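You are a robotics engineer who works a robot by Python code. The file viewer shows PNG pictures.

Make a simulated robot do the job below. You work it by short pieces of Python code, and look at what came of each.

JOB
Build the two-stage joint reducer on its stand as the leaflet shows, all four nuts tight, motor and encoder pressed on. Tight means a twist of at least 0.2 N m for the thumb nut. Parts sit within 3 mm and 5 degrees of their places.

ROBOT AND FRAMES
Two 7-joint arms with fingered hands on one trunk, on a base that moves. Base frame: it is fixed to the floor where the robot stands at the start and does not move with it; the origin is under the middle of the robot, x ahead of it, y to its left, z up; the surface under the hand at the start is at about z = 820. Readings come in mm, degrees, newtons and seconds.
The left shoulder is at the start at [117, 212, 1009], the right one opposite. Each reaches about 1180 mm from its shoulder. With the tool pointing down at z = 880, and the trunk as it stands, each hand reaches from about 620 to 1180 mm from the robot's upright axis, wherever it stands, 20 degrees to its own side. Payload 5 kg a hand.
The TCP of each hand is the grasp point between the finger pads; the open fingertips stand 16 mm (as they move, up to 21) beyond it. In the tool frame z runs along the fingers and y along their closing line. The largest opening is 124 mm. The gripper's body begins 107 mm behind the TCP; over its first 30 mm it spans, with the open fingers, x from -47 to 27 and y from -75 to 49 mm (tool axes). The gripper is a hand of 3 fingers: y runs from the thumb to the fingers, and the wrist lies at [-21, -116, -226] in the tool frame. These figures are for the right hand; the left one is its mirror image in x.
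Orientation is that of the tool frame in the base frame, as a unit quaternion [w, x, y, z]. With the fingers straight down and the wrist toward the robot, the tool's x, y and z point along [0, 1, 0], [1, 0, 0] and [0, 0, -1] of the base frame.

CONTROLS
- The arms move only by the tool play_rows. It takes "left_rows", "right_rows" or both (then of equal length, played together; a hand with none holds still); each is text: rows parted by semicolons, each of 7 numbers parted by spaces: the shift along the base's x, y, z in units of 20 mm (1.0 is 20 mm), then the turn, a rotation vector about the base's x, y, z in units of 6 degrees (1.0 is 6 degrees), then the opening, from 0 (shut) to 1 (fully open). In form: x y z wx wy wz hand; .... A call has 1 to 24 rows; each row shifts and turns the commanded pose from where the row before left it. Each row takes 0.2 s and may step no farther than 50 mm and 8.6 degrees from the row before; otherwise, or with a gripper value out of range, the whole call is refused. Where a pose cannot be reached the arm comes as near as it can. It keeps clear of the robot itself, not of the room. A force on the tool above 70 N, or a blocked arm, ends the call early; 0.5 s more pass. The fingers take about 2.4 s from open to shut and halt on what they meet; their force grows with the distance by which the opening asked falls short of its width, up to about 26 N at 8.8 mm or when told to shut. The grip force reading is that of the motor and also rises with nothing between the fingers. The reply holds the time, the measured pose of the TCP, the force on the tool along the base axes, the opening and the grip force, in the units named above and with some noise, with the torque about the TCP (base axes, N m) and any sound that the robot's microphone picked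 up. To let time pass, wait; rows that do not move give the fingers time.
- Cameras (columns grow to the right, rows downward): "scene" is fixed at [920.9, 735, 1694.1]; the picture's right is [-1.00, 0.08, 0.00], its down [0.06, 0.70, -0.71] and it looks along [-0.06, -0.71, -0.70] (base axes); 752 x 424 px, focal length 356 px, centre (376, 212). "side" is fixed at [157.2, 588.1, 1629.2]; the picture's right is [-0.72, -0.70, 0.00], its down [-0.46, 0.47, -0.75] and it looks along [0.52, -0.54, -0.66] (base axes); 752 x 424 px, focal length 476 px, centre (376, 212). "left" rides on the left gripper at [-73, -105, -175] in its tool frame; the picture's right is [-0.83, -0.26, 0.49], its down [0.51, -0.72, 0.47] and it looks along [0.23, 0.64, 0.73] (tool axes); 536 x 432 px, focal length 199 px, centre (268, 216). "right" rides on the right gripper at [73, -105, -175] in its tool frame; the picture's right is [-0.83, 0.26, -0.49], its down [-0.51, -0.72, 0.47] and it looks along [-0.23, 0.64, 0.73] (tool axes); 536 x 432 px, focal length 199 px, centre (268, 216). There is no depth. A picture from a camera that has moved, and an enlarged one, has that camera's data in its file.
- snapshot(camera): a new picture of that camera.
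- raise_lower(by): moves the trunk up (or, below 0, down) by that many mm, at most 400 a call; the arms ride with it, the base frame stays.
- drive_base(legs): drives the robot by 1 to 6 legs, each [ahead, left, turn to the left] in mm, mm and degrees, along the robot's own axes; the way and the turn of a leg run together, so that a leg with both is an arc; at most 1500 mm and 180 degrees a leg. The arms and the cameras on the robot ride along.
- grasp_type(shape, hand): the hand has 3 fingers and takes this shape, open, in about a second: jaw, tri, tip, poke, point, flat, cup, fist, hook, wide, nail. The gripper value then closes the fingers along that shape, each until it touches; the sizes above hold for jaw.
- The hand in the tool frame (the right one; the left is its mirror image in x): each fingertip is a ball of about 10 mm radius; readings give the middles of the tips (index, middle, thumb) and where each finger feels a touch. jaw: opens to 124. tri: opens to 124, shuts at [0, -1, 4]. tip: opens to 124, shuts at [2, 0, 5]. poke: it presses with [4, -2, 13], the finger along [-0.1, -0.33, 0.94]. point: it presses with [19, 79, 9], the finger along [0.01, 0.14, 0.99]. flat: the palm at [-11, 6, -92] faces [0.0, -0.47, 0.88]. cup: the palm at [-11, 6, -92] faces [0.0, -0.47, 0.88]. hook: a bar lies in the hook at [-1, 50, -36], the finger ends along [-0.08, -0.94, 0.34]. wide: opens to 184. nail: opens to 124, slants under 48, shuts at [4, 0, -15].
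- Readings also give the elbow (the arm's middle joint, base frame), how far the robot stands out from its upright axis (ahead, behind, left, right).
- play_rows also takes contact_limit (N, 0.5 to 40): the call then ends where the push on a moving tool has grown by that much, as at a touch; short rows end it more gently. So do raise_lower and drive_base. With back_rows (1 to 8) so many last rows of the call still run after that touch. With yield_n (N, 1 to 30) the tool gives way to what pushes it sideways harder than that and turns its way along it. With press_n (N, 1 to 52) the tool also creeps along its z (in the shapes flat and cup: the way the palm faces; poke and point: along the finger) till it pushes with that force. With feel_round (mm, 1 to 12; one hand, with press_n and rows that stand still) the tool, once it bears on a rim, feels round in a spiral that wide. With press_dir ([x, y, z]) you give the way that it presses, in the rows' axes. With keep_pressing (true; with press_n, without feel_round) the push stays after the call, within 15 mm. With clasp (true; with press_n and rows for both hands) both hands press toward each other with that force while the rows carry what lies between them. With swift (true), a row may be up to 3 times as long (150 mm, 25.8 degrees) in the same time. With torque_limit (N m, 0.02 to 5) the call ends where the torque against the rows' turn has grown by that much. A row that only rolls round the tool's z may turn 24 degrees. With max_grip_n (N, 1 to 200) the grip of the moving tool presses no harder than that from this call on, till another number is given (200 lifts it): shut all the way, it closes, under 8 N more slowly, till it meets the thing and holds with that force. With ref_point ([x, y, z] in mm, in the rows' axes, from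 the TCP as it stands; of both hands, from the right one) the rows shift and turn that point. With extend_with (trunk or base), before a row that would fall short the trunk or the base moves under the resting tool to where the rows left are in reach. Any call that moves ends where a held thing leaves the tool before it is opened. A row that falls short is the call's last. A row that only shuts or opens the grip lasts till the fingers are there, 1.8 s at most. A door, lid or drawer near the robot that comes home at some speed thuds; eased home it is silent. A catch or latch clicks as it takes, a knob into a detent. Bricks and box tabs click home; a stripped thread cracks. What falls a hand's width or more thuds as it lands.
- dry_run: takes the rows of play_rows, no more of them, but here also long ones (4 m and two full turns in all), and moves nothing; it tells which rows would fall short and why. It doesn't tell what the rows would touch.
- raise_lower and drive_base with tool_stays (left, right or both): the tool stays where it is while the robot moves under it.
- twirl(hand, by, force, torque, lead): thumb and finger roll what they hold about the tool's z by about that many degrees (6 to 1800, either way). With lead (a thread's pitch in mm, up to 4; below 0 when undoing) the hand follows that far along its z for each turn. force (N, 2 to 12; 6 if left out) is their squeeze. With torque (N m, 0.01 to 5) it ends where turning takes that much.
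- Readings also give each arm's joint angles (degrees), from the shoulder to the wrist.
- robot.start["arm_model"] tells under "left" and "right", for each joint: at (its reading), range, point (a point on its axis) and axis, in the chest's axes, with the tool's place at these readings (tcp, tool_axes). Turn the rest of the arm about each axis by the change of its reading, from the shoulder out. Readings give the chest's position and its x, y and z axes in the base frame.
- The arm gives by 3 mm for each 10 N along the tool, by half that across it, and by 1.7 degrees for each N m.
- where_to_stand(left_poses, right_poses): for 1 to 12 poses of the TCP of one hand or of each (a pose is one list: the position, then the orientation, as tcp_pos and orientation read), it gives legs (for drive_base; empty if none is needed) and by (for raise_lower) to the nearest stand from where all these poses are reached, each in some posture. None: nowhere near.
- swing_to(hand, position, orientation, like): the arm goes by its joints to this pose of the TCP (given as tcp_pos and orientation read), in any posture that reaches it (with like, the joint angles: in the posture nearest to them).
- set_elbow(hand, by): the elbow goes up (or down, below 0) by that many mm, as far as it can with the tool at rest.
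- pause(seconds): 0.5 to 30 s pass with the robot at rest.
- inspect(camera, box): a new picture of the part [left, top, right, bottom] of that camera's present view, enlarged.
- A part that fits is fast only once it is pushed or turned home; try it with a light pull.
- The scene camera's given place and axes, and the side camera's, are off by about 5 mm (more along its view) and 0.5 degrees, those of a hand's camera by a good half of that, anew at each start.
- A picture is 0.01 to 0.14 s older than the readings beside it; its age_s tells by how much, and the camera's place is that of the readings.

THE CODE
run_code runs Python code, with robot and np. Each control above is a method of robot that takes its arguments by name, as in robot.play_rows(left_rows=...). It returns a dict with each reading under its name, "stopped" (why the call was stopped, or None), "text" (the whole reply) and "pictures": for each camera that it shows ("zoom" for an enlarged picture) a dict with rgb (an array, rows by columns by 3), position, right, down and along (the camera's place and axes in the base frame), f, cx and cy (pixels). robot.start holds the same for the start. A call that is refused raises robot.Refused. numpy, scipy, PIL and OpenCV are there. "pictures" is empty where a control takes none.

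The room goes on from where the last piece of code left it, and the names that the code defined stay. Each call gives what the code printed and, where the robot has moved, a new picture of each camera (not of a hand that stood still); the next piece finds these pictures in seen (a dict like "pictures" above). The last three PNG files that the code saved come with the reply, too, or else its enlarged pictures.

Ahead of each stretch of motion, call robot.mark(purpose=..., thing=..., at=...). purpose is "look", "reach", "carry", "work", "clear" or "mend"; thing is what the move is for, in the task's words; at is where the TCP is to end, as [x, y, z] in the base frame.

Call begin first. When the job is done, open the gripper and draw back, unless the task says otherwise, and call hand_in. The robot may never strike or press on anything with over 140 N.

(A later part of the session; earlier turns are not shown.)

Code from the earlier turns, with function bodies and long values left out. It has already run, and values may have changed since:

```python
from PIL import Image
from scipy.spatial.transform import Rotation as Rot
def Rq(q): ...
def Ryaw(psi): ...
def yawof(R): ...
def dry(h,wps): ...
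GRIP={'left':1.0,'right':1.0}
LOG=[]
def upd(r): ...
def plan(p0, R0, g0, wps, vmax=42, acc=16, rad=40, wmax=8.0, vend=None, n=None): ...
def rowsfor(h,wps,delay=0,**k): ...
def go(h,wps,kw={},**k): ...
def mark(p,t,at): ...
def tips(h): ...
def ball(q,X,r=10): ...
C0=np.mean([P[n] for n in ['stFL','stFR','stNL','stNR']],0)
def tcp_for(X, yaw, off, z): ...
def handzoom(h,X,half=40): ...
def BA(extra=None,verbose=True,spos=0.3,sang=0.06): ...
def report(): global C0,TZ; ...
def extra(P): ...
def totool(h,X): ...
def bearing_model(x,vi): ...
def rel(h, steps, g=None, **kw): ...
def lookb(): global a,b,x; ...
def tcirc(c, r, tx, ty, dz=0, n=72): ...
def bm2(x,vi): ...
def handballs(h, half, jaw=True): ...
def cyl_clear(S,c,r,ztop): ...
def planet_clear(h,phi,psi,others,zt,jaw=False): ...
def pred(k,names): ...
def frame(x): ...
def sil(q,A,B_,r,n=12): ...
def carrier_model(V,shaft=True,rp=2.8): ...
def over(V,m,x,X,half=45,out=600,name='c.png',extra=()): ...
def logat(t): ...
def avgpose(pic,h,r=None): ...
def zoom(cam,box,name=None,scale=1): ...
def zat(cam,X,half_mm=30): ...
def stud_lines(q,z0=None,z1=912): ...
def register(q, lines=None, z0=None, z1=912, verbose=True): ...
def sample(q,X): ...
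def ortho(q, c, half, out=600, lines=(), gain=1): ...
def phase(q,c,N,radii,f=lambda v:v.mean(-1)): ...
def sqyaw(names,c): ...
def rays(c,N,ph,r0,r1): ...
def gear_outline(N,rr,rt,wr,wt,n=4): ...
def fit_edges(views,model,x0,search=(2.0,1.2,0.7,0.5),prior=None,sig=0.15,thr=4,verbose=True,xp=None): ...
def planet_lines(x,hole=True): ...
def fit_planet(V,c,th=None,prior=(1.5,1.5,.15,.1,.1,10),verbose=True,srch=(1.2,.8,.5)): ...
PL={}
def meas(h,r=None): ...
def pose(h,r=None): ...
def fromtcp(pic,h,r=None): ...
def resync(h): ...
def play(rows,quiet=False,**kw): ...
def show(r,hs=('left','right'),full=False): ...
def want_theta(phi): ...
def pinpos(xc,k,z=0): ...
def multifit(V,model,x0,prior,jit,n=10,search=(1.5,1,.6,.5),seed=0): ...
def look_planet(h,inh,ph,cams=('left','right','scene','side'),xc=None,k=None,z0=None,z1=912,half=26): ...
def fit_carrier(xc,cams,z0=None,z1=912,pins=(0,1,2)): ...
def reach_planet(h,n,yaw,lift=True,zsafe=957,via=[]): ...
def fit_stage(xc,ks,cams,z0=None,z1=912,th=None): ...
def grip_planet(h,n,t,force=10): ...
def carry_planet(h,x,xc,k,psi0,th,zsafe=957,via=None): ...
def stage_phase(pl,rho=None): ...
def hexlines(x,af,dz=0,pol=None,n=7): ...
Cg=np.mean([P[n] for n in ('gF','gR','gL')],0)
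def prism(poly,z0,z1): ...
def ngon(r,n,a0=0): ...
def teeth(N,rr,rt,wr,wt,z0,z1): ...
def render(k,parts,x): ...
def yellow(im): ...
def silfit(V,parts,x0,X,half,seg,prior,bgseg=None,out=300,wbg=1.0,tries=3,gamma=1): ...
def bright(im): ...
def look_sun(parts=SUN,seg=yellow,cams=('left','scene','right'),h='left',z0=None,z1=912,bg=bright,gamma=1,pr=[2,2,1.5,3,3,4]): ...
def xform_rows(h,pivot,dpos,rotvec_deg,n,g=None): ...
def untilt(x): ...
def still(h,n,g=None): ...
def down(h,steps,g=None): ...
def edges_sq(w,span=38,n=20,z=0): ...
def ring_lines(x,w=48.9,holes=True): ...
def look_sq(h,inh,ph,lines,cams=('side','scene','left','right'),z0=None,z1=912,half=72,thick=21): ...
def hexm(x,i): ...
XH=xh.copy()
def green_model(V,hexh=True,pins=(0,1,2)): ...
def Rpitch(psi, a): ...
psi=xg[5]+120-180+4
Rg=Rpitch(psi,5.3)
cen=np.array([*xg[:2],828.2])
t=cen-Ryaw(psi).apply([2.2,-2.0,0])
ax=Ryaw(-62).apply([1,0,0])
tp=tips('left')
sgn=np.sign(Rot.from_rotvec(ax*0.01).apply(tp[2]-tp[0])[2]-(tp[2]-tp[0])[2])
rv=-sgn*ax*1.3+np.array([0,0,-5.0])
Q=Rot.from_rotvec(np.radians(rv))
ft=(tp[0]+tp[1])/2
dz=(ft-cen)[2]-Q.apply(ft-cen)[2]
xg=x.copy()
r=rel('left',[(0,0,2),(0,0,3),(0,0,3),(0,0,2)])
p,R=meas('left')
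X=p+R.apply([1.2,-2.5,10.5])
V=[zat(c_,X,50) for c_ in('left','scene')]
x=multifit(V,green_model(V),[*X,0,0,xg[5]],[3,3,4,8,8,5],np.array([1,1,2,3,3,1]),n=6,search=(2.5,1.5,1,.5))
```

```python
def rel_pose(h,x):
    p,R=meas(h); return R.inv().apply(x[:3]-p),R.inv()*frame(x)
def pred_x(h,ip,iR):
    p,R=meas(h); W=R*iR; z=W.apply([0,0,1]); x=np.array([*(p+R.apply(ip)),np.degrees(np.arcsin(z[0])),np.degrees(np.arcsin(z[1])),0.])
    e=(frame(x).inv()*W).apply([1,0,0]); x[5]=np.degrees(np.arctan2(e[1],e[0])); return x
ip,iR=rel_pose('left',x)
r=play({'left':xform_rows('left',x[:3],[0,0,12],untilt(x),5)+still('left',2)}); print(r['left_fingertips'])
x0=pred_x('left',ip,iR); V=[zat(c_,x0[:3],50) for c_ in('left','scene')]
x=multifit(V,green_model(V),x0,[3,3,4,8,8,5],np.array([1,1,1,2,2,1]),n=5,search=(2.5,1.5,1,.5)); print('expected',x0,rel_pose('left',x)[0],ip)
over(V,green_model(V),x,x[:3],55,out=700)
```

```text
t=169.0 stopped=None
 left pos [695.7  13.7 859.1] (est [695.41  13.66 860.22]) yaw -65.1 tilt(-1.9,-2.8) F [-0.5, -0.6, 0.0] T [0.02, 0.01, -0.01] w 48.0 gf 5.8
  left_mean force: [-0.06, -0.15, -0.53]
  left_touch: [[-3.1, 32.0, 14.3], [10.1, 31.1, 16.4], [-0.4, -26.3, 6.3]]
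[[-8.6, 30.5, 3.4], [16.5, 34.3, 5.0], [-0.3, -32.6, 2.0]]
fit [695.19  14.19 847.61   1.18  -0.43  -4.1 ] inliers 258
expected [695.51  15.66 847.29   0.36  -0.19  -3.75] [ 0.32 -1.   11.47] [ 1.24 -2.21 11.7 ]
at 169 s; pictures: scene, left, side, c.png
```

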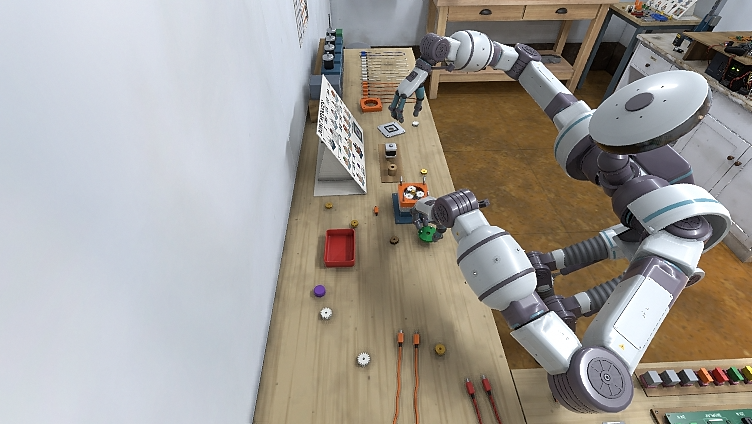

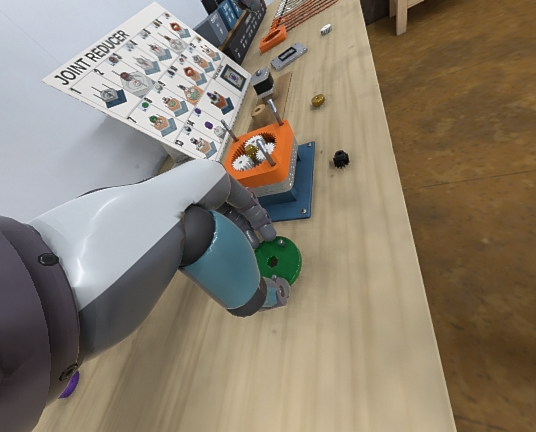

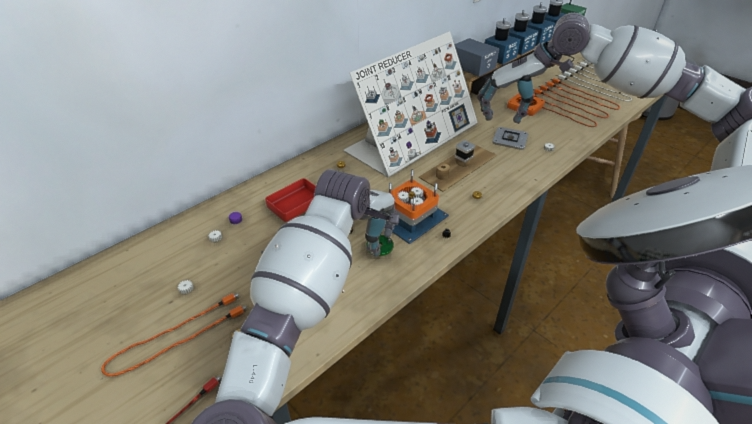

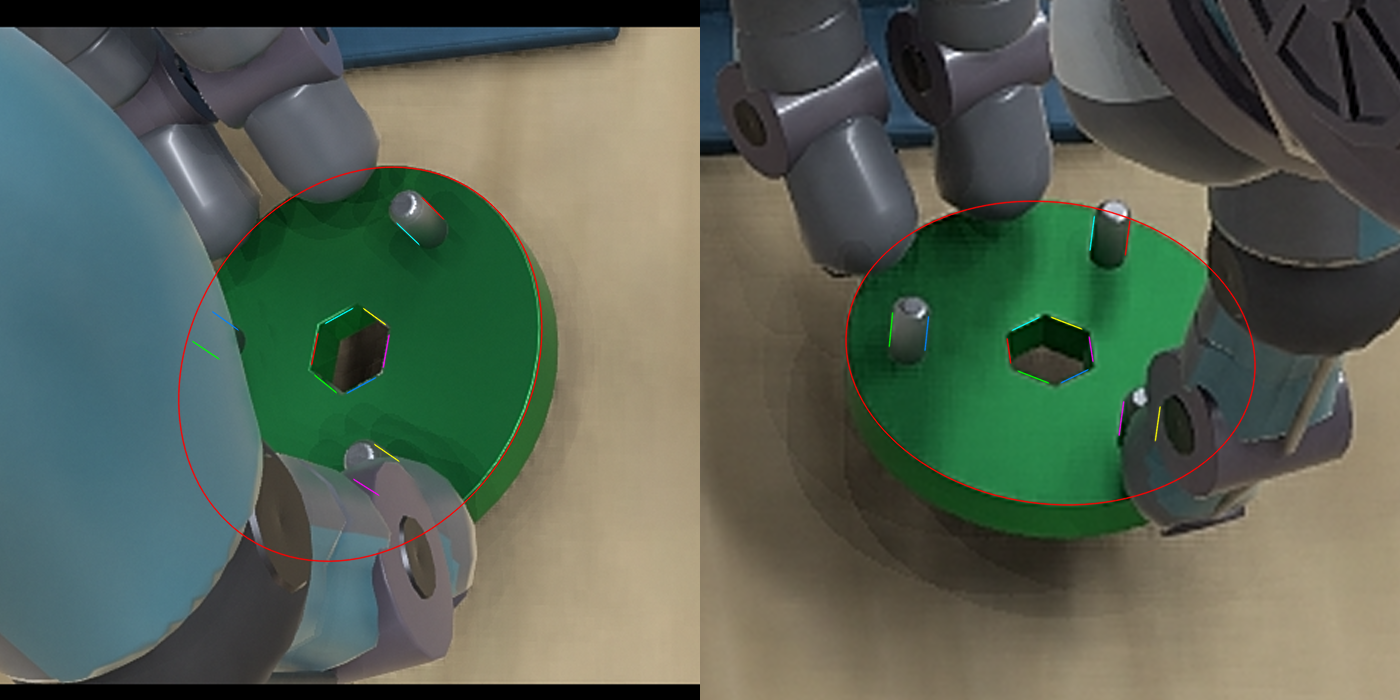

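```python
ip2,iR=rel_pose('left',x); ip=(ip+ip2)/2
def tool_for(xt,ip,iR):
    R=frame(xt)*iR.inv(); return np.array(xt[:3])-R.apply(ip),R
xt=np.array([XH[0],XH[1],900.3+5+8.2,0,0,XH[5]+30])
t,Rt=tool_for(xt,ip,iR); print(t,yawof(Rt))
p,R=pose('left'); Rm=Rot.from_rotvec(0.25*(Rt*R.inv()).as_rotvec())*R
rows=rowsfor('left',[([p[0],p[1]+4,940],R),([p[0]+8,p[1]-25,972],Rm),([t[0],t[1],968],Rt),(t,Rt)],rad=22,vend=3,vmax=30,acc=9,wmax=7)+still('left',2)
r=play({'left':rows})
def look_green(cams=('left','scene','right')):
    x0=pred_x('left',ip,iR)
    V=[register(zat(c_,x0[:3],70),z0=896) if c_ in('left','right') else zat(c_,x0[:3],45) for c_ in cams]
    x=multifit(V,green_model(V),x0,[3,3,3,4,4,4],np.array([1,1,1,1,1,1]),n=5,search=(2.5,1.5,1,.5))
    bot=x[:3]+frame(x).apply([0,0,-8.2]); print('bottom',bot,'to hex',XH[:3]-bot,'dyaw',XH[5]+30-x[5])
    over(V,green_model(V),x,x[:3],42); return x,V,bot
x,V,bot=look_green()
```

```text
[ 726.34 -131.83  925.17] -5.402630854379488
t=172.7 stopped=None
 left pos [ 725.3 -131.9  924.7] (est [ 725.98 -131.85  925.  ]) yaw -5.3 tilt(2.2,-2.3) F [-0.2, 0.6, -0.5] T [0.01, 0.0, 0.03] w 48.0 gf 6.4
  left_mean force: [-0.32, 0.41, -0.81]
  left_touch: [[-2.5, 32.5, 14.7], [10.6, 30.8, 16.3], [0.0, -25.1, 5.5]]
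reg left [-0.21  0.26  0.  ]
reg right [-0.2   0.21  0.  ]
fit [ 725.94 -130.75  910.36   -0.89   -0.15   55.91] inliers 418
bottom [ 726.07 -130.73  902.16] to hex [-0.77 -0.62 -1.85] dyaw -0.26871916001108787
at 173 s; pictures: scene, left, side, c.png
```

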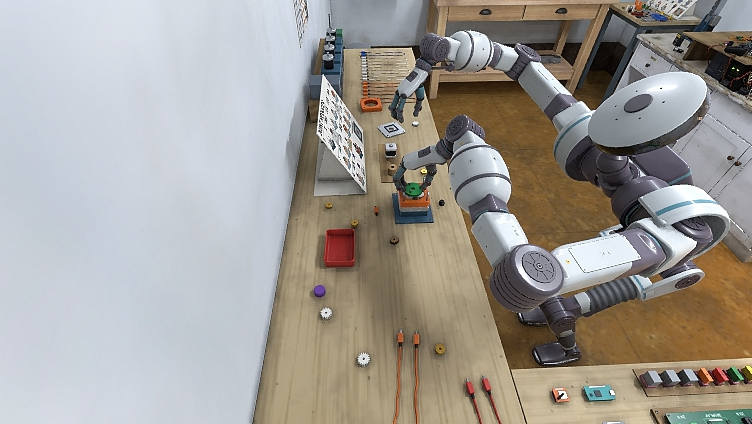

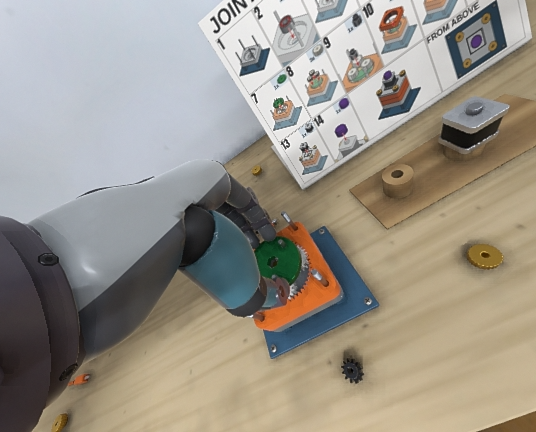

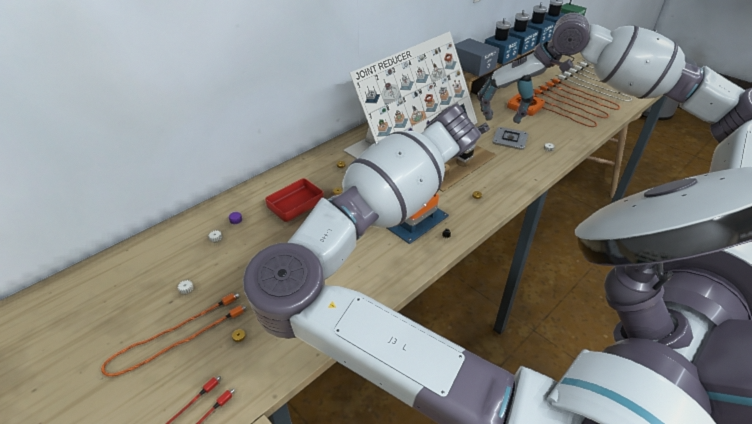

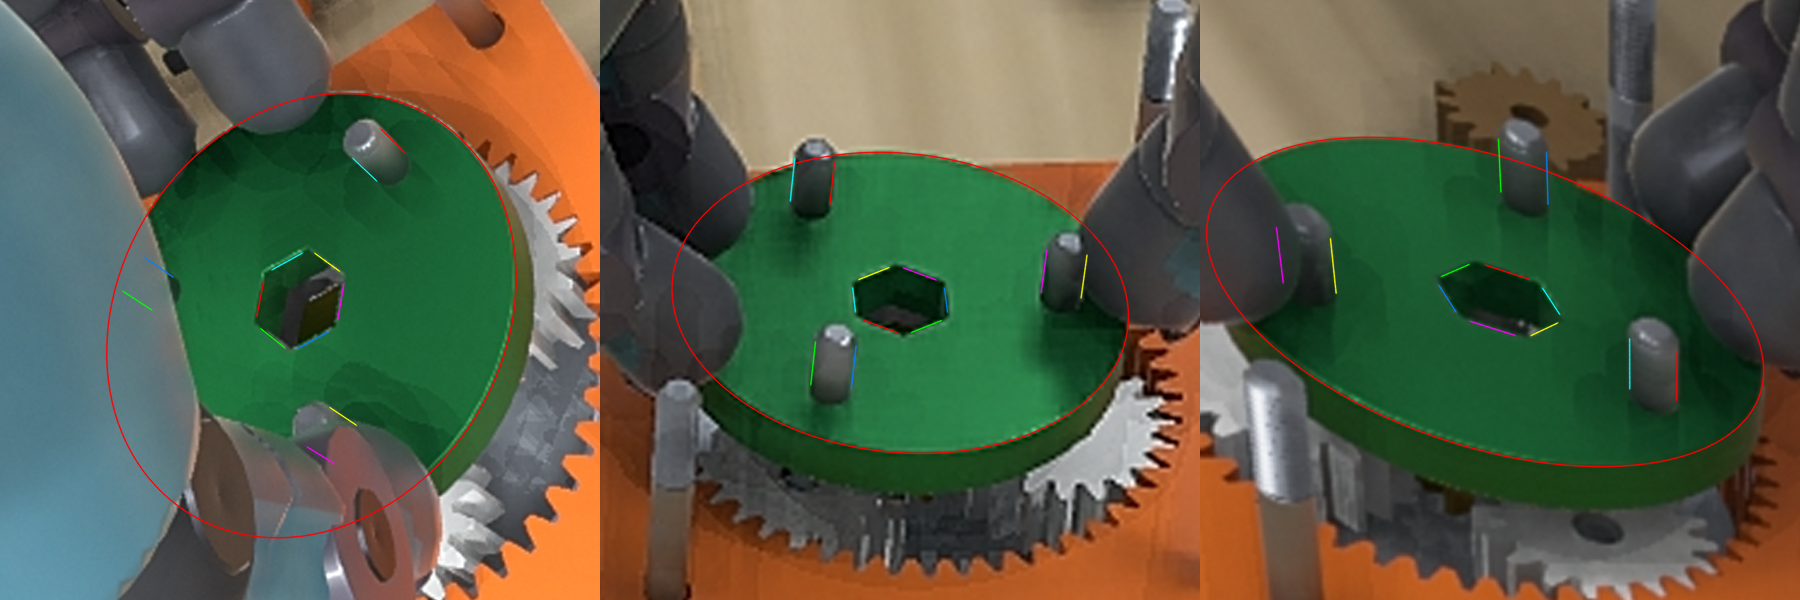

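```python
import inspect as _ins
x,V,bot=look_green(); print(x)
```

```text
reg left [-0.21  0.26  0.  ]
reg right [-0.2  0.2  0. ]
fit [ 725.95 -130.75  910.36   -0.88   -0.15   55.9 ] inliers 425
bottom [ 726.07 -130.73  902.16] to hex [-0.77 -0.62 -1.85] dyaw -0.25679820315108515
[ 725.95 -130.75  910.36   -0.88   -0.15   55.9 ]
at 173 s; pictures: c.png
```

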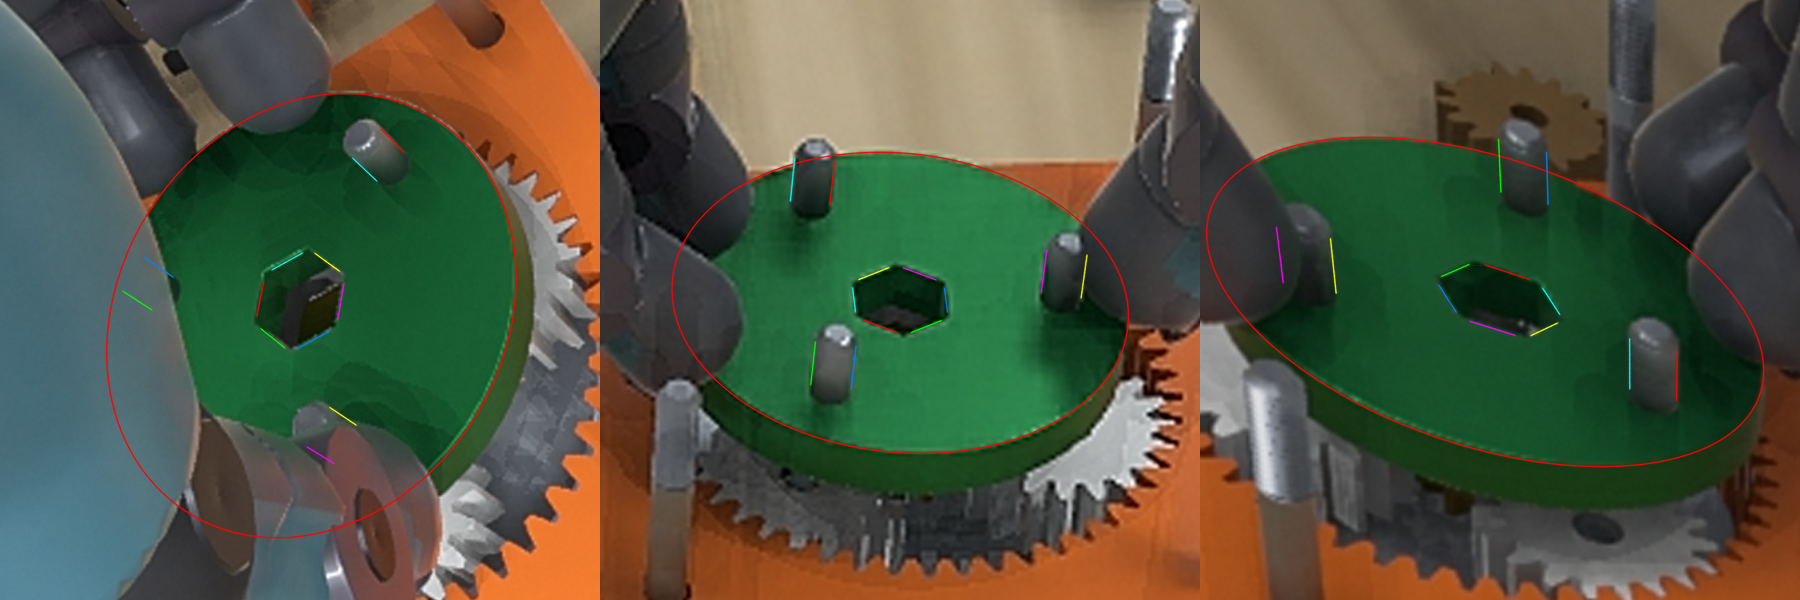

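```python
p,R=pose('left')
mark('carry','green carrier',p+[-2.9,0.4,-10])
rows=[[-0.7/20,-0.55/20,-0.3/20,0,0,-0.2/6,0],[0,0,-0.5/20,0,0,0,0]]+down('left',[1,1,1,1.3,1.5,1.5])
r=play({'left':rows},contact_limit=3)
x,V,bot=look_green(); print(x)
```

```text
t=174.6 stopped=None
 left pos [ 725.6 -131.9  916.9] (est [ 725.39 -132.23  916.9 ]) yaw -6.0 tilt(2.1,-2.3) F [0.1, 0.2, -1.1] T [0.01, -0.01, -0.02] w 48.0 gf 5.6
  left_touch: [[-1.7, 33.4, 15.2], [10.5, 30.3, 15.4], [-0.2, -26.0, 4.2]]
reg left [-0.25 -0.15  0.  ]
reg right [-0.24  0.15  0.  ]
fit [ 725.58 -131.08  902.7    -0.62   -0.35   55.22] inliers 429
bottom [ 725.67 -131.03  894.51] to hex [-0.36 -0.32  5.8 ] dyaw 0.4194238930877816
[ 725.58 -131.08  902.7    -0.62   -0.35   55.22]
at 175 s; pictures: scene, left, side, c.png
```

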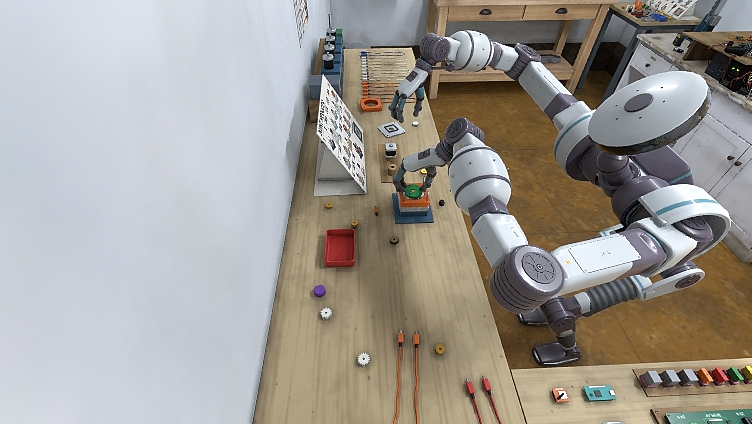

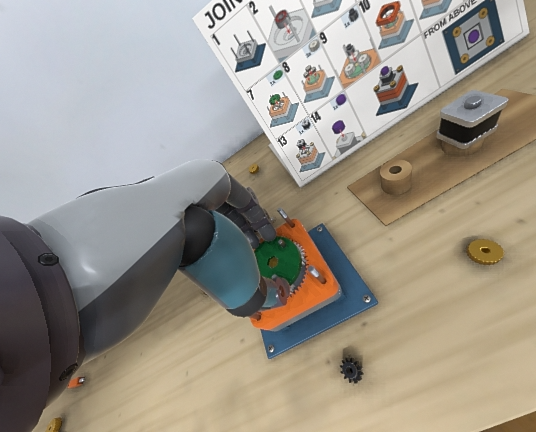

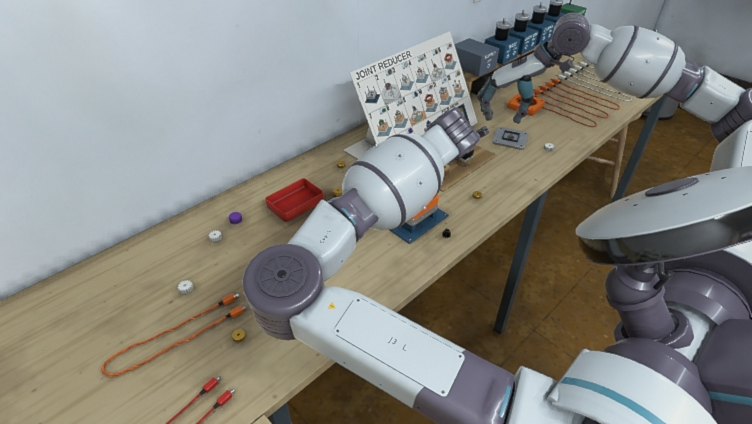

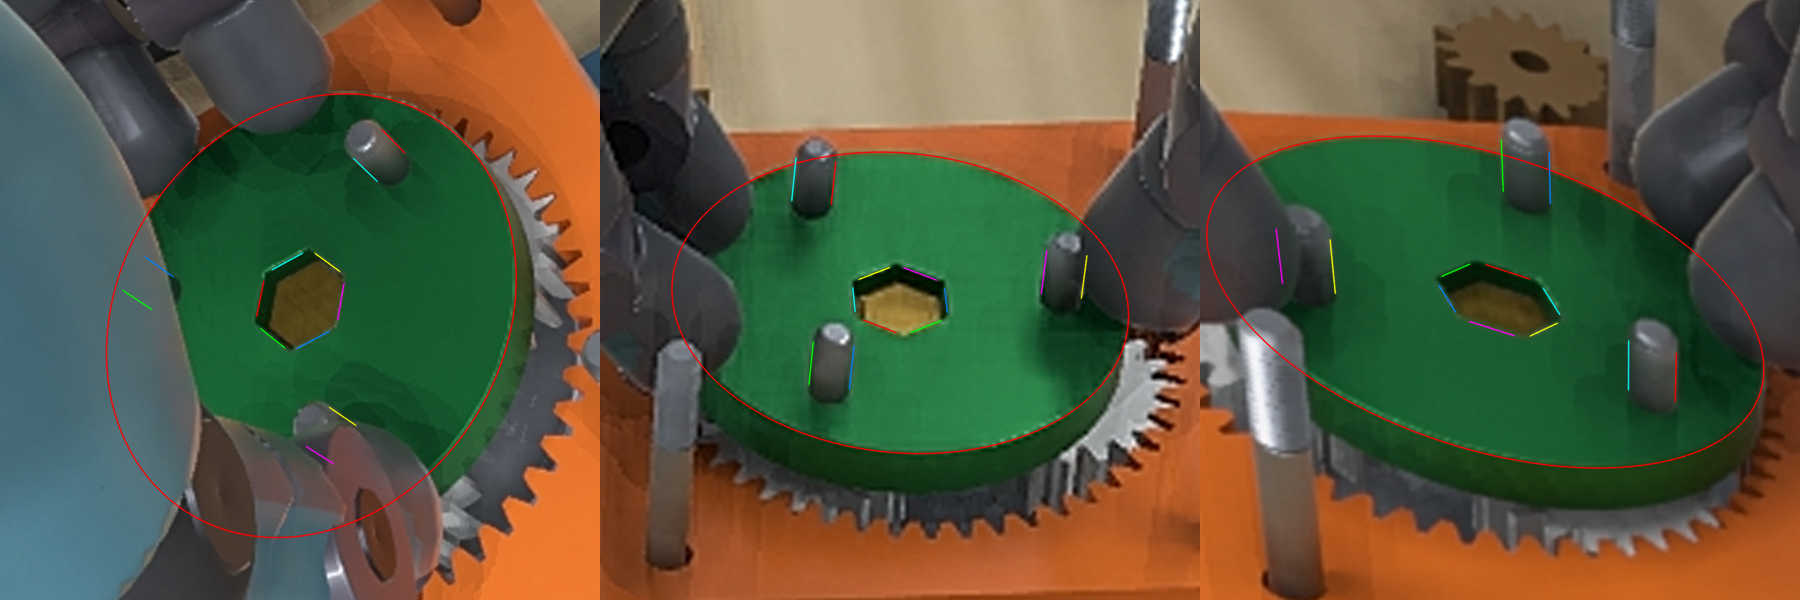

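```python
rows=[[-0.9/20,0.25/20,0,0,0,0,0],[-0.9/20,0.25/20,-0.3/20,0,0,0,0],[-0.8/20,0.25/20,-0.5/20,0,0,0,0]]+down('left',[0.8,0.7,0.4])
r=play({'left':rows},contact_limit=4)
x,V,bot=look_green(); print(x, C0[:2]-bot[:2])
```

```text
t=176.0 stopped=None
 left pos [ 722.2 -131.8  914.5] (est [ 722.58 -131.59  914.31]) yaw -5.9 tilt(2.1,-2.4) F [0.2, -0.5, -0.1] T [0.0, 0.02, 0.02] w 48.0 gf 6.0
  left_touch: [[-2.2, 33.2, 15.0], [10.5, 30.9, 15.8], [0.1, -26.2, 4.6]]
reg left [-0.34  0.79  0.  ]
reg right [-0.24  0.09 -0.  ]
fit [ 722.88 -129.97  900.72   -0.74   -0.27   55.31] inliers 383
bottom [ 722.99 -129.93  892.52] to hex [ 2.32 -1.42  7.78] dyaw 0.3260351880318595
[ 722.88 -129.97  900.72   -0.74   -0.27   55.31] [ 0.1  -0.37]
at 176 s; pictures: scene, side, c.png
```

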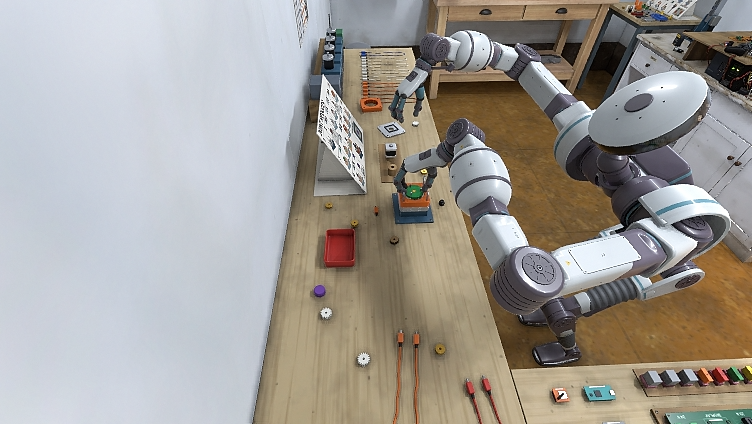

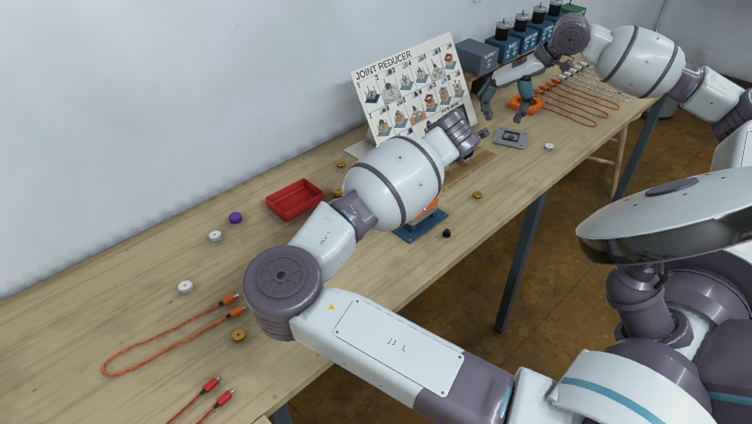

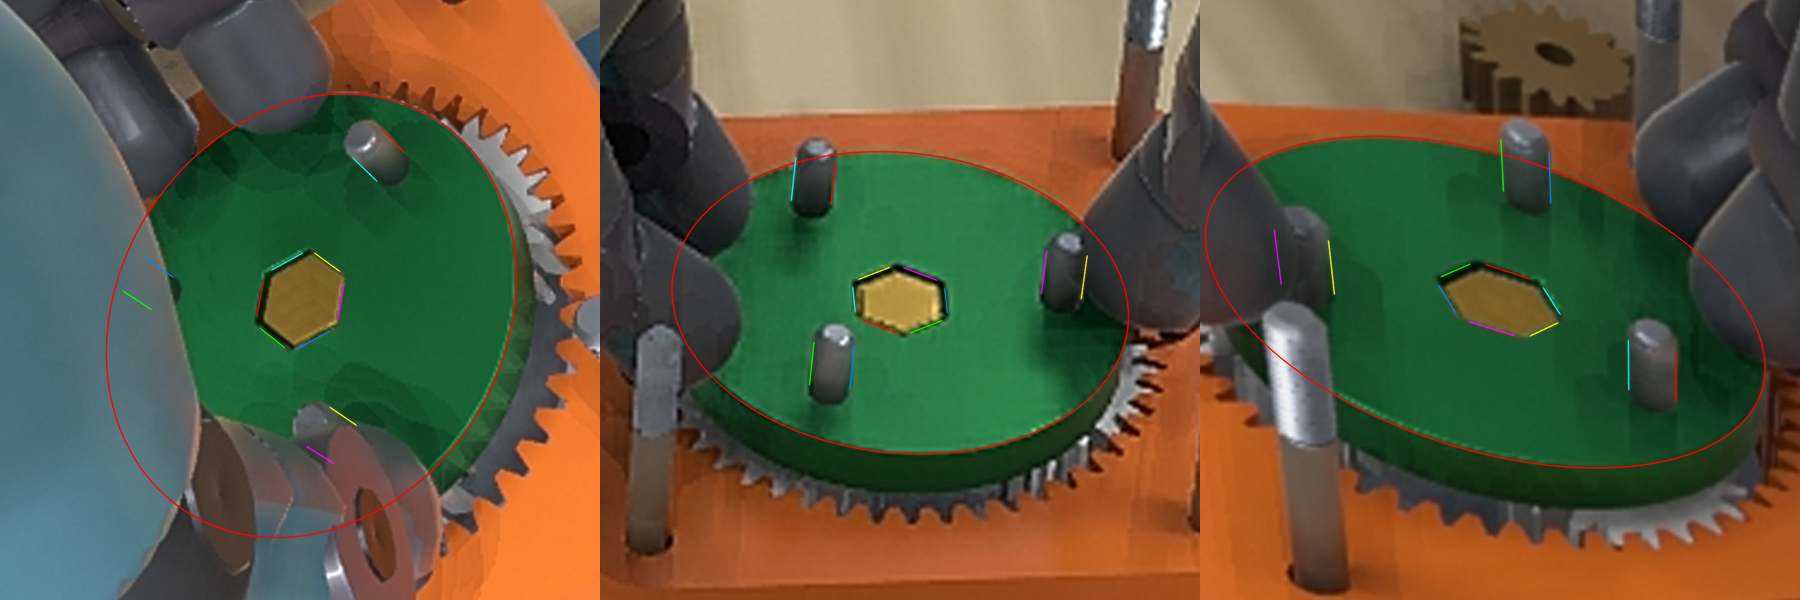

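```python
np.set_printoptions(precision=2,suppress=True,linewidth=200)
ph0=x[5]
for h,jaw in (('left',False),('left',True),('right',True)):
    for phi,oth in ((176,[]),(296,[176]),(56,[176]),(296,[176,56]),(56,[176,296]),(176,[56,296])):
        ps=np.arange(-120,121,10)
        print(h,jaw,phi,oth,' '.join('%d:%.0f'%(p_,planet_clear(h,phi,p_,oth,912,jaw)) for p_ in ps if planet_clear(h,phi,p_,oth,912,jaw)>0.5))
```

```text
left False 176 [] -40:1 -30:5 -20:10 -10:18 0:23 10:14 20:6 30:3 40:4
left False 296 [176] -120:9 -110:9 -100:12 -90:8 -80:4 40:3 50:3 80:7 90:7 100:3
left False 56 [176] -110:1 -100:6 -90:11 -80:3 -50:6 -40:5 80:3 90:7 100:11 110:8 120:8
left False 296 [176, 56] 40:3
left False 56 [176, 296] -50:2 -40:5
left False 176 [56, 296] 
left True 176 [] -40:5 -30:4 -20:4 -10:9 0:10 10:4 20:3 30:6
left True 296 [176] -120:9 -110:11 -100:6 -90:2 30:1 60:2
left True 56 [176] -40:2 90:4 100:9 110:8 120:4
left True 296 [176, 56] 
left True 56 [176, 296] 
left True 176 [56, 296] 
right True 176 [] -30:5 -20:3 -10:7 0:12 10:5 20:3 30:6 40:3
right True 296 [176] -120:6 -110:9 -100:8 -90:4 40:1
right True 56 [176] -40:2 -30:1 90:2 100:6 110:8 120:7
right True 296 [176, 56] 
right True 56 [176, 296] 
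right True 176 [56, 296]
at 176 s; pictures: none, as the robot has not moved
```

```python
print(PL)
for yw in (0,-20,-40,-60):
    print('L pC',yw,dry('left',[([722,-131,965],-6),([921,389,900],yw),([921,389,836.4],yw),([921,389,900],yw),([733,-150,965],-100),([733,-150,917],-100)]))
for yw in (0,-20,-40):
    print('L pA',yw,dry('left',[([722,-131,965],-6),([1014,258,900],yw),([1014,258,836.4],yw),([1014,258,900],yw),([735,-111,965],-40),([735,-111,917],-40)]))
for yw in (20,0,-20):
    print('R pF',yw,dry('right',[([627,-665,900],yw),([627,-665,836.4],yw),([627,-665,900],yw),([700,-129,965],0),([700,-129,917],0)]))
print([ (round(l['time_s'],1),np.round(l['left_tcp_pos']),round(yawof(Rq(l['left_orientation'])))) for l in LOG if 'left_tcp_pos' in l and l['left_tcp_pos'][2]<845][::2])
```

```text
{'pE': array([783.91, 153.55, 831.7 ,   0.01,   0.07,   8.33]), 'pD': array([641.47, 343.88, 831.7 ,   0.03,   0.05,   7.91]), 'pB': array([926.73, 330.91, 831.72,  -0.  ,   0.05,  11.02]), 'pC': array([921.26, 388.87, 831.72,  -0.  ,   0.05,  10.31]), 'pA': array([1014.47,  257.99,  831.72,   -0.01,    0.06,    1.95]), 'pF': array([ 627.23, -664.85,  831.69,    0.01,    0.11,   18.47])}
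L pC 0 every row is in reach
left fingertips at the last pose, as now bent (base frame): [[720.0, -179.0, 913.0], [743.0, -186.0, 912.0], [739.0, -117.0, 914.0]]
L pC -20 every row is in reach
left fingertips at the last pose, as now bent (base frame): [[720.0, -179.0, 913.0], [743.0, -186.0, 912.0], [739.0, -117.0, 914.0]]
L pC -40 every row is in reach
left fingertips at the last pose, as now bent (base frame): [[720.0, -179.0, 913.0], [743.0, -186.0, 912.0], [739.0, -117.0, 914.0]]
L pC -60 every row is in reach
left fingertips at the last pose, as now bent (base frame): [[720.0, -179.0, 913.0], [743.0, -186.0, 912.0], [739.0, -117.0, 914.0]]
L pA 0 every row is in reach
left fingertips at the last pose, as now bent (base frame): [[753.0, -137.0, 913.0], [771.0, -121.0, 912.0], [710.0, -90.0, 914.0]]
L pA -20 every row is in reach
left fingertips at the last pose, as now bent (base frame): [[753.0, -137.0, 913.0], [771.0, -121.0, 912.0], [710.0, -90.0, 914.0]]
L pA -40 every row is in reach
left fingertips at the last pose, as now bent (base frame): [[753.0, -137.0, 913.0], [771.0, -121.0, 912.0], [710.0, -90.0, 914.0]]
R pF 20 right hand would fall short: row 4, 5 (row 4: the arm would meet the other arm; short by 75.0 mm and 3.0 degrees; the last pose is in reach with the trunk moved by 150.0 mm; with extend_with the robot looks for a place from which the rows are in reach)
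right fingertips at the last pose, as now bent (base frame): [[736.0, -121.0, 912.0], [736.0, -145.0, 912.0], [663.0, -129.0, 913.0]]
R pF 0 right hand would fall short: row 4, 5 (row 4: the arm would meet the other arm; short by 82.0 mm and 0.0 degrees; the last pose is in reach with the trunk moved by 150.0 mm; with extend_with the robot looks for a place from which the rows are in reach)
right fingertips at the last pose, as now bent (base frame): [[736.0, -121.0, 912.0], [736.0, -145.0, 912.0], [663.0, -129.0, 913.0]]
R pF -20 right hand would fall short: row 4, 5 (row 4: the arm would meet the other arm; short by 92.0 mm and 4.0 degrees; the last pose is in reach with the trunk moved by 150.0 mm; with extend_with the robot looks for a place from which the rows are in reach)
right fingertips at the last pose, as now bent (base frame): [[736.0, -121.0, 912.0], [736.0, -145.0, 912.0], [663.0, -129.0, 913.0]]
[(6.2, array([1097.,  387.,  836.]), 60), (9.0, array([1097.,  386.,  837.]), 60), (57.4, array([784., 154., 836.]), -62), (70.2, array([642., 344., 837.]), -30), (84.5, array([927., 331., 836.]), -34), (143.2, array([688.,  11., 836.]), -56), (152.3, array([703.,  23., 845.]), -35), (157.1, array([703.,  24., 825.]), -35), (163.4, array([694.,  11., 840.]), -60), (166.4, array([695.,  12., 839.]), -65)]
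at 176 s; pictures: scene, side
```

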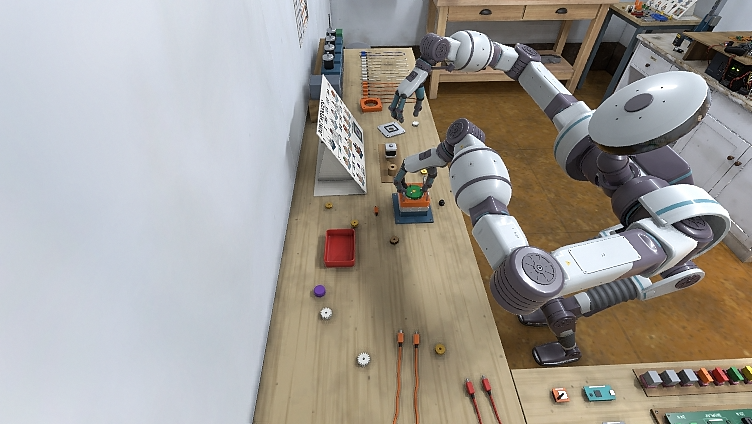

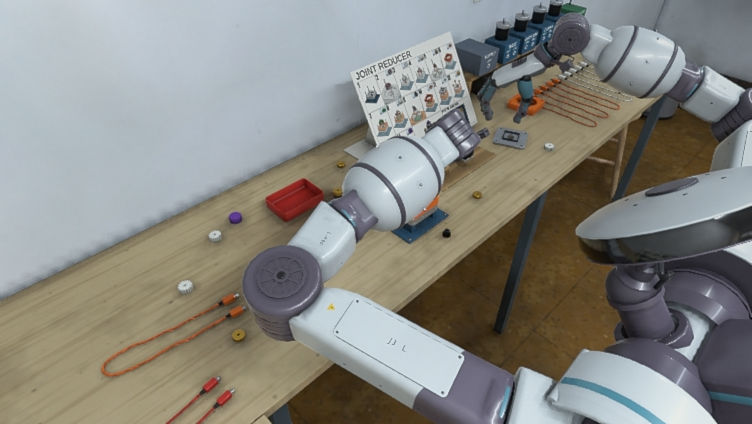

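```python
p,R=pose('left')
mark('clear','green carrier',[p[0]+10,p[1]+25,968])
rows=[[0,-0.2/20,-0.6/20,0,0,0,0],[0,0,0,0,0,0,0.46],[0,0,0,0,0,0,0.47]]
r=play({'left':rows},quiet=True); show(r,['left'])
p,R=pose('left')
r=go('left',[([p[0],p[1],955],None,0.47),([p[0]+10,p[1]+25,968],-12,0.47)],rad=12,acc=9,vmax=30)
xg=np.array([722.9,-130.1,900.2,0,0,55.3])
V=[register(zat(c_,xg[:3],62),z0=896) if c_ in('left','right') else zat(c_,xg[:3],45) for c_ in ('left','scene','right')]
xg=multifit(V,green_model(V),xg,[3,3,3,4,4,4],np.array([1,1,1,1,1,1]),n=5,search=(2.5,1.5,1,.5))
over(V,green_model(V),xg,xg[:3],50)
print([ (round(l['time_s'],1),np.round(l['left_tcp_pos'],1),l['left_grip_width'],l['left_finger_force'],l['left_shape']) for l in LOG if 'left_tcp_pos' in l and 55<l['time_s']<125])
```

```text
t=177.3 stopped=None
 left pos [ 722.2 -131.9  914.6] (est [ 722.45 -131.83  914.02]) yaw -5.9 tilt(2.1,-2.4) F [-0.4, -0.9, -0.2] T [-0.01, 0.04, 0.04] w 57.3 gf 0.1
  left_mean force: [-0.19, 0.06, -0.27]
t=178.7 stopped=None
 left pos [ 732.5 -107.4  968. ] (est [ 732.47 -107.03  968.  ]) yaw -11.9 tilt(0.2,-0.1) F [-0.7, -0.3, -1.3] T [0.0, -0.03, -0.01] w 57.5 gf 0.0
reg left [-0.2  0.1 -0. ]
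reg right [-0.01  0.37  0.  ]
fit [ 723.67 -129.93  900.22   -0.09   -0.23   55.07] inliers 521
[(55.3, array([784. , 155.4, 838.5]), 44.2, 0.1, 'tip'), (57.4, array([784.4, 153.9, 836.5]), 21.2, 9.7, 'tip'), (60.4, array([ 726. , -153.5,  909.8]), 21.5, 9.7, 'tip'), (63.1, array([ 730.6, -154.2,  898.5]), 21.5, 10.2, 'tip'), (64.8, array([ 730. , -154. ,  898.2]), 36.1, 0.1, 'tip'), (68.5, array([642.2, 345.4, 839.9]), 43.5, 0.1, 'tip'), (70.2, array([642.1, 344.4, 836.6]), 24.7, 10.2, 'tip'), (74.1, array([ 704.8, -122.9,  908.3]), 22.5, 10.2, 'tip'), (76.5, array([ 702.6, -121.5,  899.9]), 22.0, 9.7, 'tip'), (78.2, array([ 703.3, -122.5,  897.4]), 35.6, 0.1, 'tip'), (82.2, array([926.5, 330.1, 838. ]), 44.4, 0.1, 'tip'), (84.5, array([926.6, 330.8, 836.4]), 28.8, 9.9, 'tip'), (88.7, array([ 742.2, -112.7,  914.4]), 27.7, 9.7, 'tip'), (91.1, array([ 740.7, -115.6,  898.3]), 27.7, 10.0, 'tip'), (93.0, array([ 740.1, -116.5,  897.7]), 35.9, 0.1, 'tip'), (95.9, array([674.7, 110.7, 856.4]), 30.7, 0.1, 'tip'), (98.6, array([675.6, 111.3, 846.7]), 6.3, 9.4, 'tip'), (101.6, array([ 726.7, -129.6,  922.4]), 6.3, 10.1, 'tip'), (103.2, array([ 726.4, -130.7,  919.9]), 0.0, 3.8, 'tip'), (106.5, array([723.6, 202.1, 935.6]), 79.7, 0.0, 'tip'), (108.4, array([723.7, 201.9, 935.5]), 115.8, 0.0, 'tip'), (110.0, array([723.7, 202. , 935.5]), 115.8, 0.2, 'tip'), (115.8, array([724. , 201.9, 935.3]), 115.7, 0.1, 'tip'), (116.2, array([723.8, 201.9, 935.4]), 115.7, 0.1, 'tip'), (120.6, array([723.8, 201.9, 935.4]), 115.7, 0.0, 'tip')]
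at 179 s; pictures: scene, left, side, c.png
```

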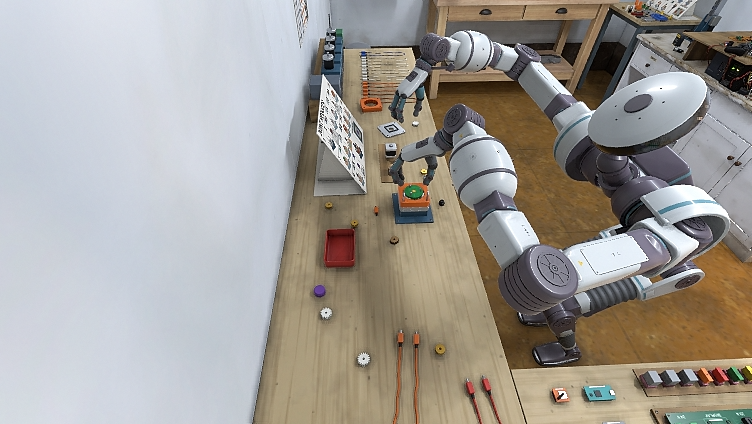

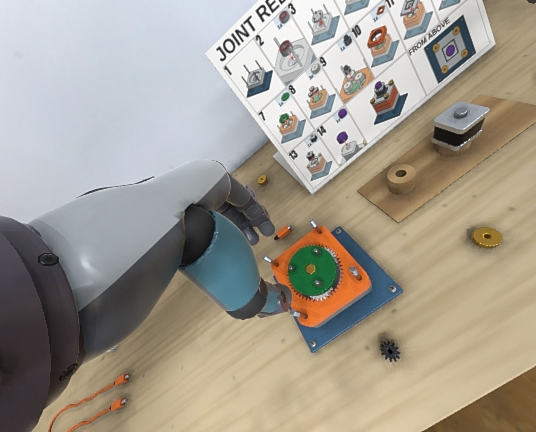

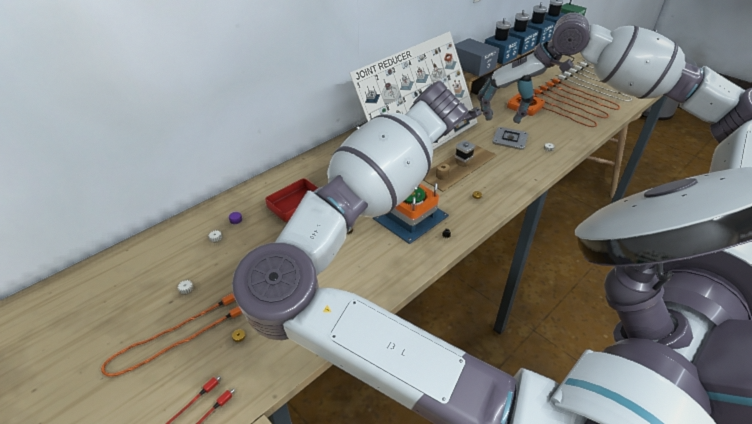

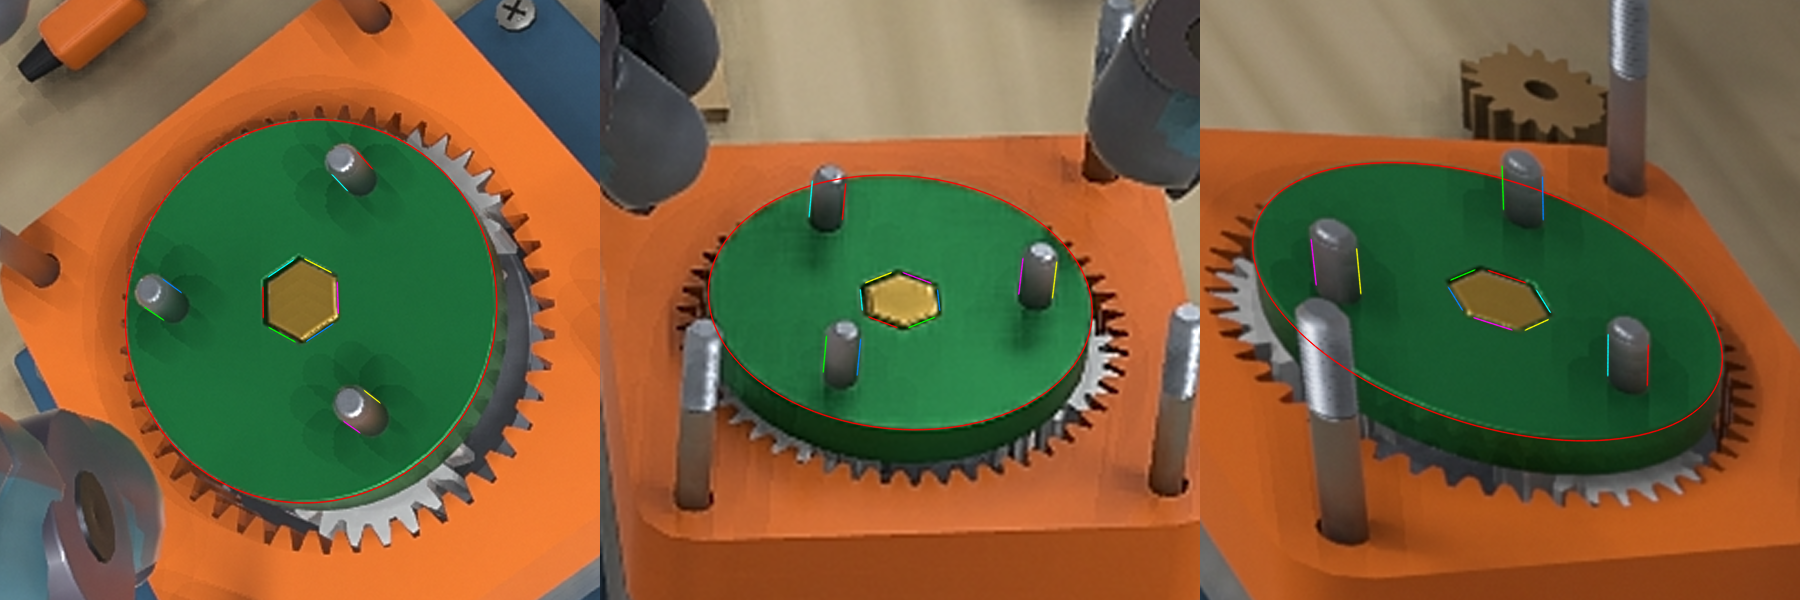

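```python
XG=xg.copy()
tL=tcp_for(PL['pC'],-55,(-1.0,-0.5),836.4); tR=tcp_for(PL['pF'],15,(-3.5,1.3),836.4)
mark('reach','planet gears',tL)
upd(robot.grasp_type(shape='tip',hand='left')); GRIP['left']=1.0
p,R=pose('left'); d=tL[:2]-p[:2]; u=d/np.linalg.norm(d)
rl=rowsfor('left',[([*(p[:2]+u*140),968],-22,0.75),([tL[0],tL[1],875],-55,0.37),(tL+[0,0,2],-55,0.36)],rad=25,vend=4)
rr=rowsfor('right',[([tR[0],tR[1],878],15,0.36),(tR+[0,0,2],15,0.35)],rad=25,vend=4,vmax=26,acc=10)
print(len(rl),len(rr))
r=play({'left':rl,'right':rr})
for h,n in (('left','pC'),('right','pF')):
    q=zat(h,PL[n][:3],35)
    x=multifit([q],lambda x,vi:planet_lines(x),PL[n],(2,2,.2,3,3,8),np.array([1,1,0,1,1,3]),n=8)
    print(h,'BA',totool(h,PL[n][:3]),'seen',totool(h,x[:3])); over([q],lambda x,vi:planet_lines(x),x,x[:3],34); Image.open('c.png').save(h+'.png')
```

```text
17 13
t=183.4 stopped=None
 left pos [922.6 389.  838.2] (est [922.45 389.02 838.33]) yaw -54.8 tilt(0.3,0.1) F [1.0, -0.2, 0.7] T [0.01, 0.04, 0.01] w 44.0 gf 0.1
 right pos [ 622.8 -662.4  840.4] (est [ 624.28 -662.01  839.1 ]) yaw 14.8 tilt(-0.0,0.2) F [-0.1, -0.2, -0.4] T [0.0, 0.0, 0.0] w 44.4 gf 0.1
fit [921.33 389.48 831.91  -0.84   0.24  10.32] inliers 170
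left BA [-1.08 -0.56  6.6 ] seen [-0.67 -1.02  6.42]
fit [ 627.86 -665.49  831.88   -0.98    0.11   18.5 ] inliers 155
right BA [-3.51  2.13  7.4 ] seen [-4.29  2.56  7.22]
at 183 s; pictures: scene, right, left, side, left.png, c.png, right.png
```

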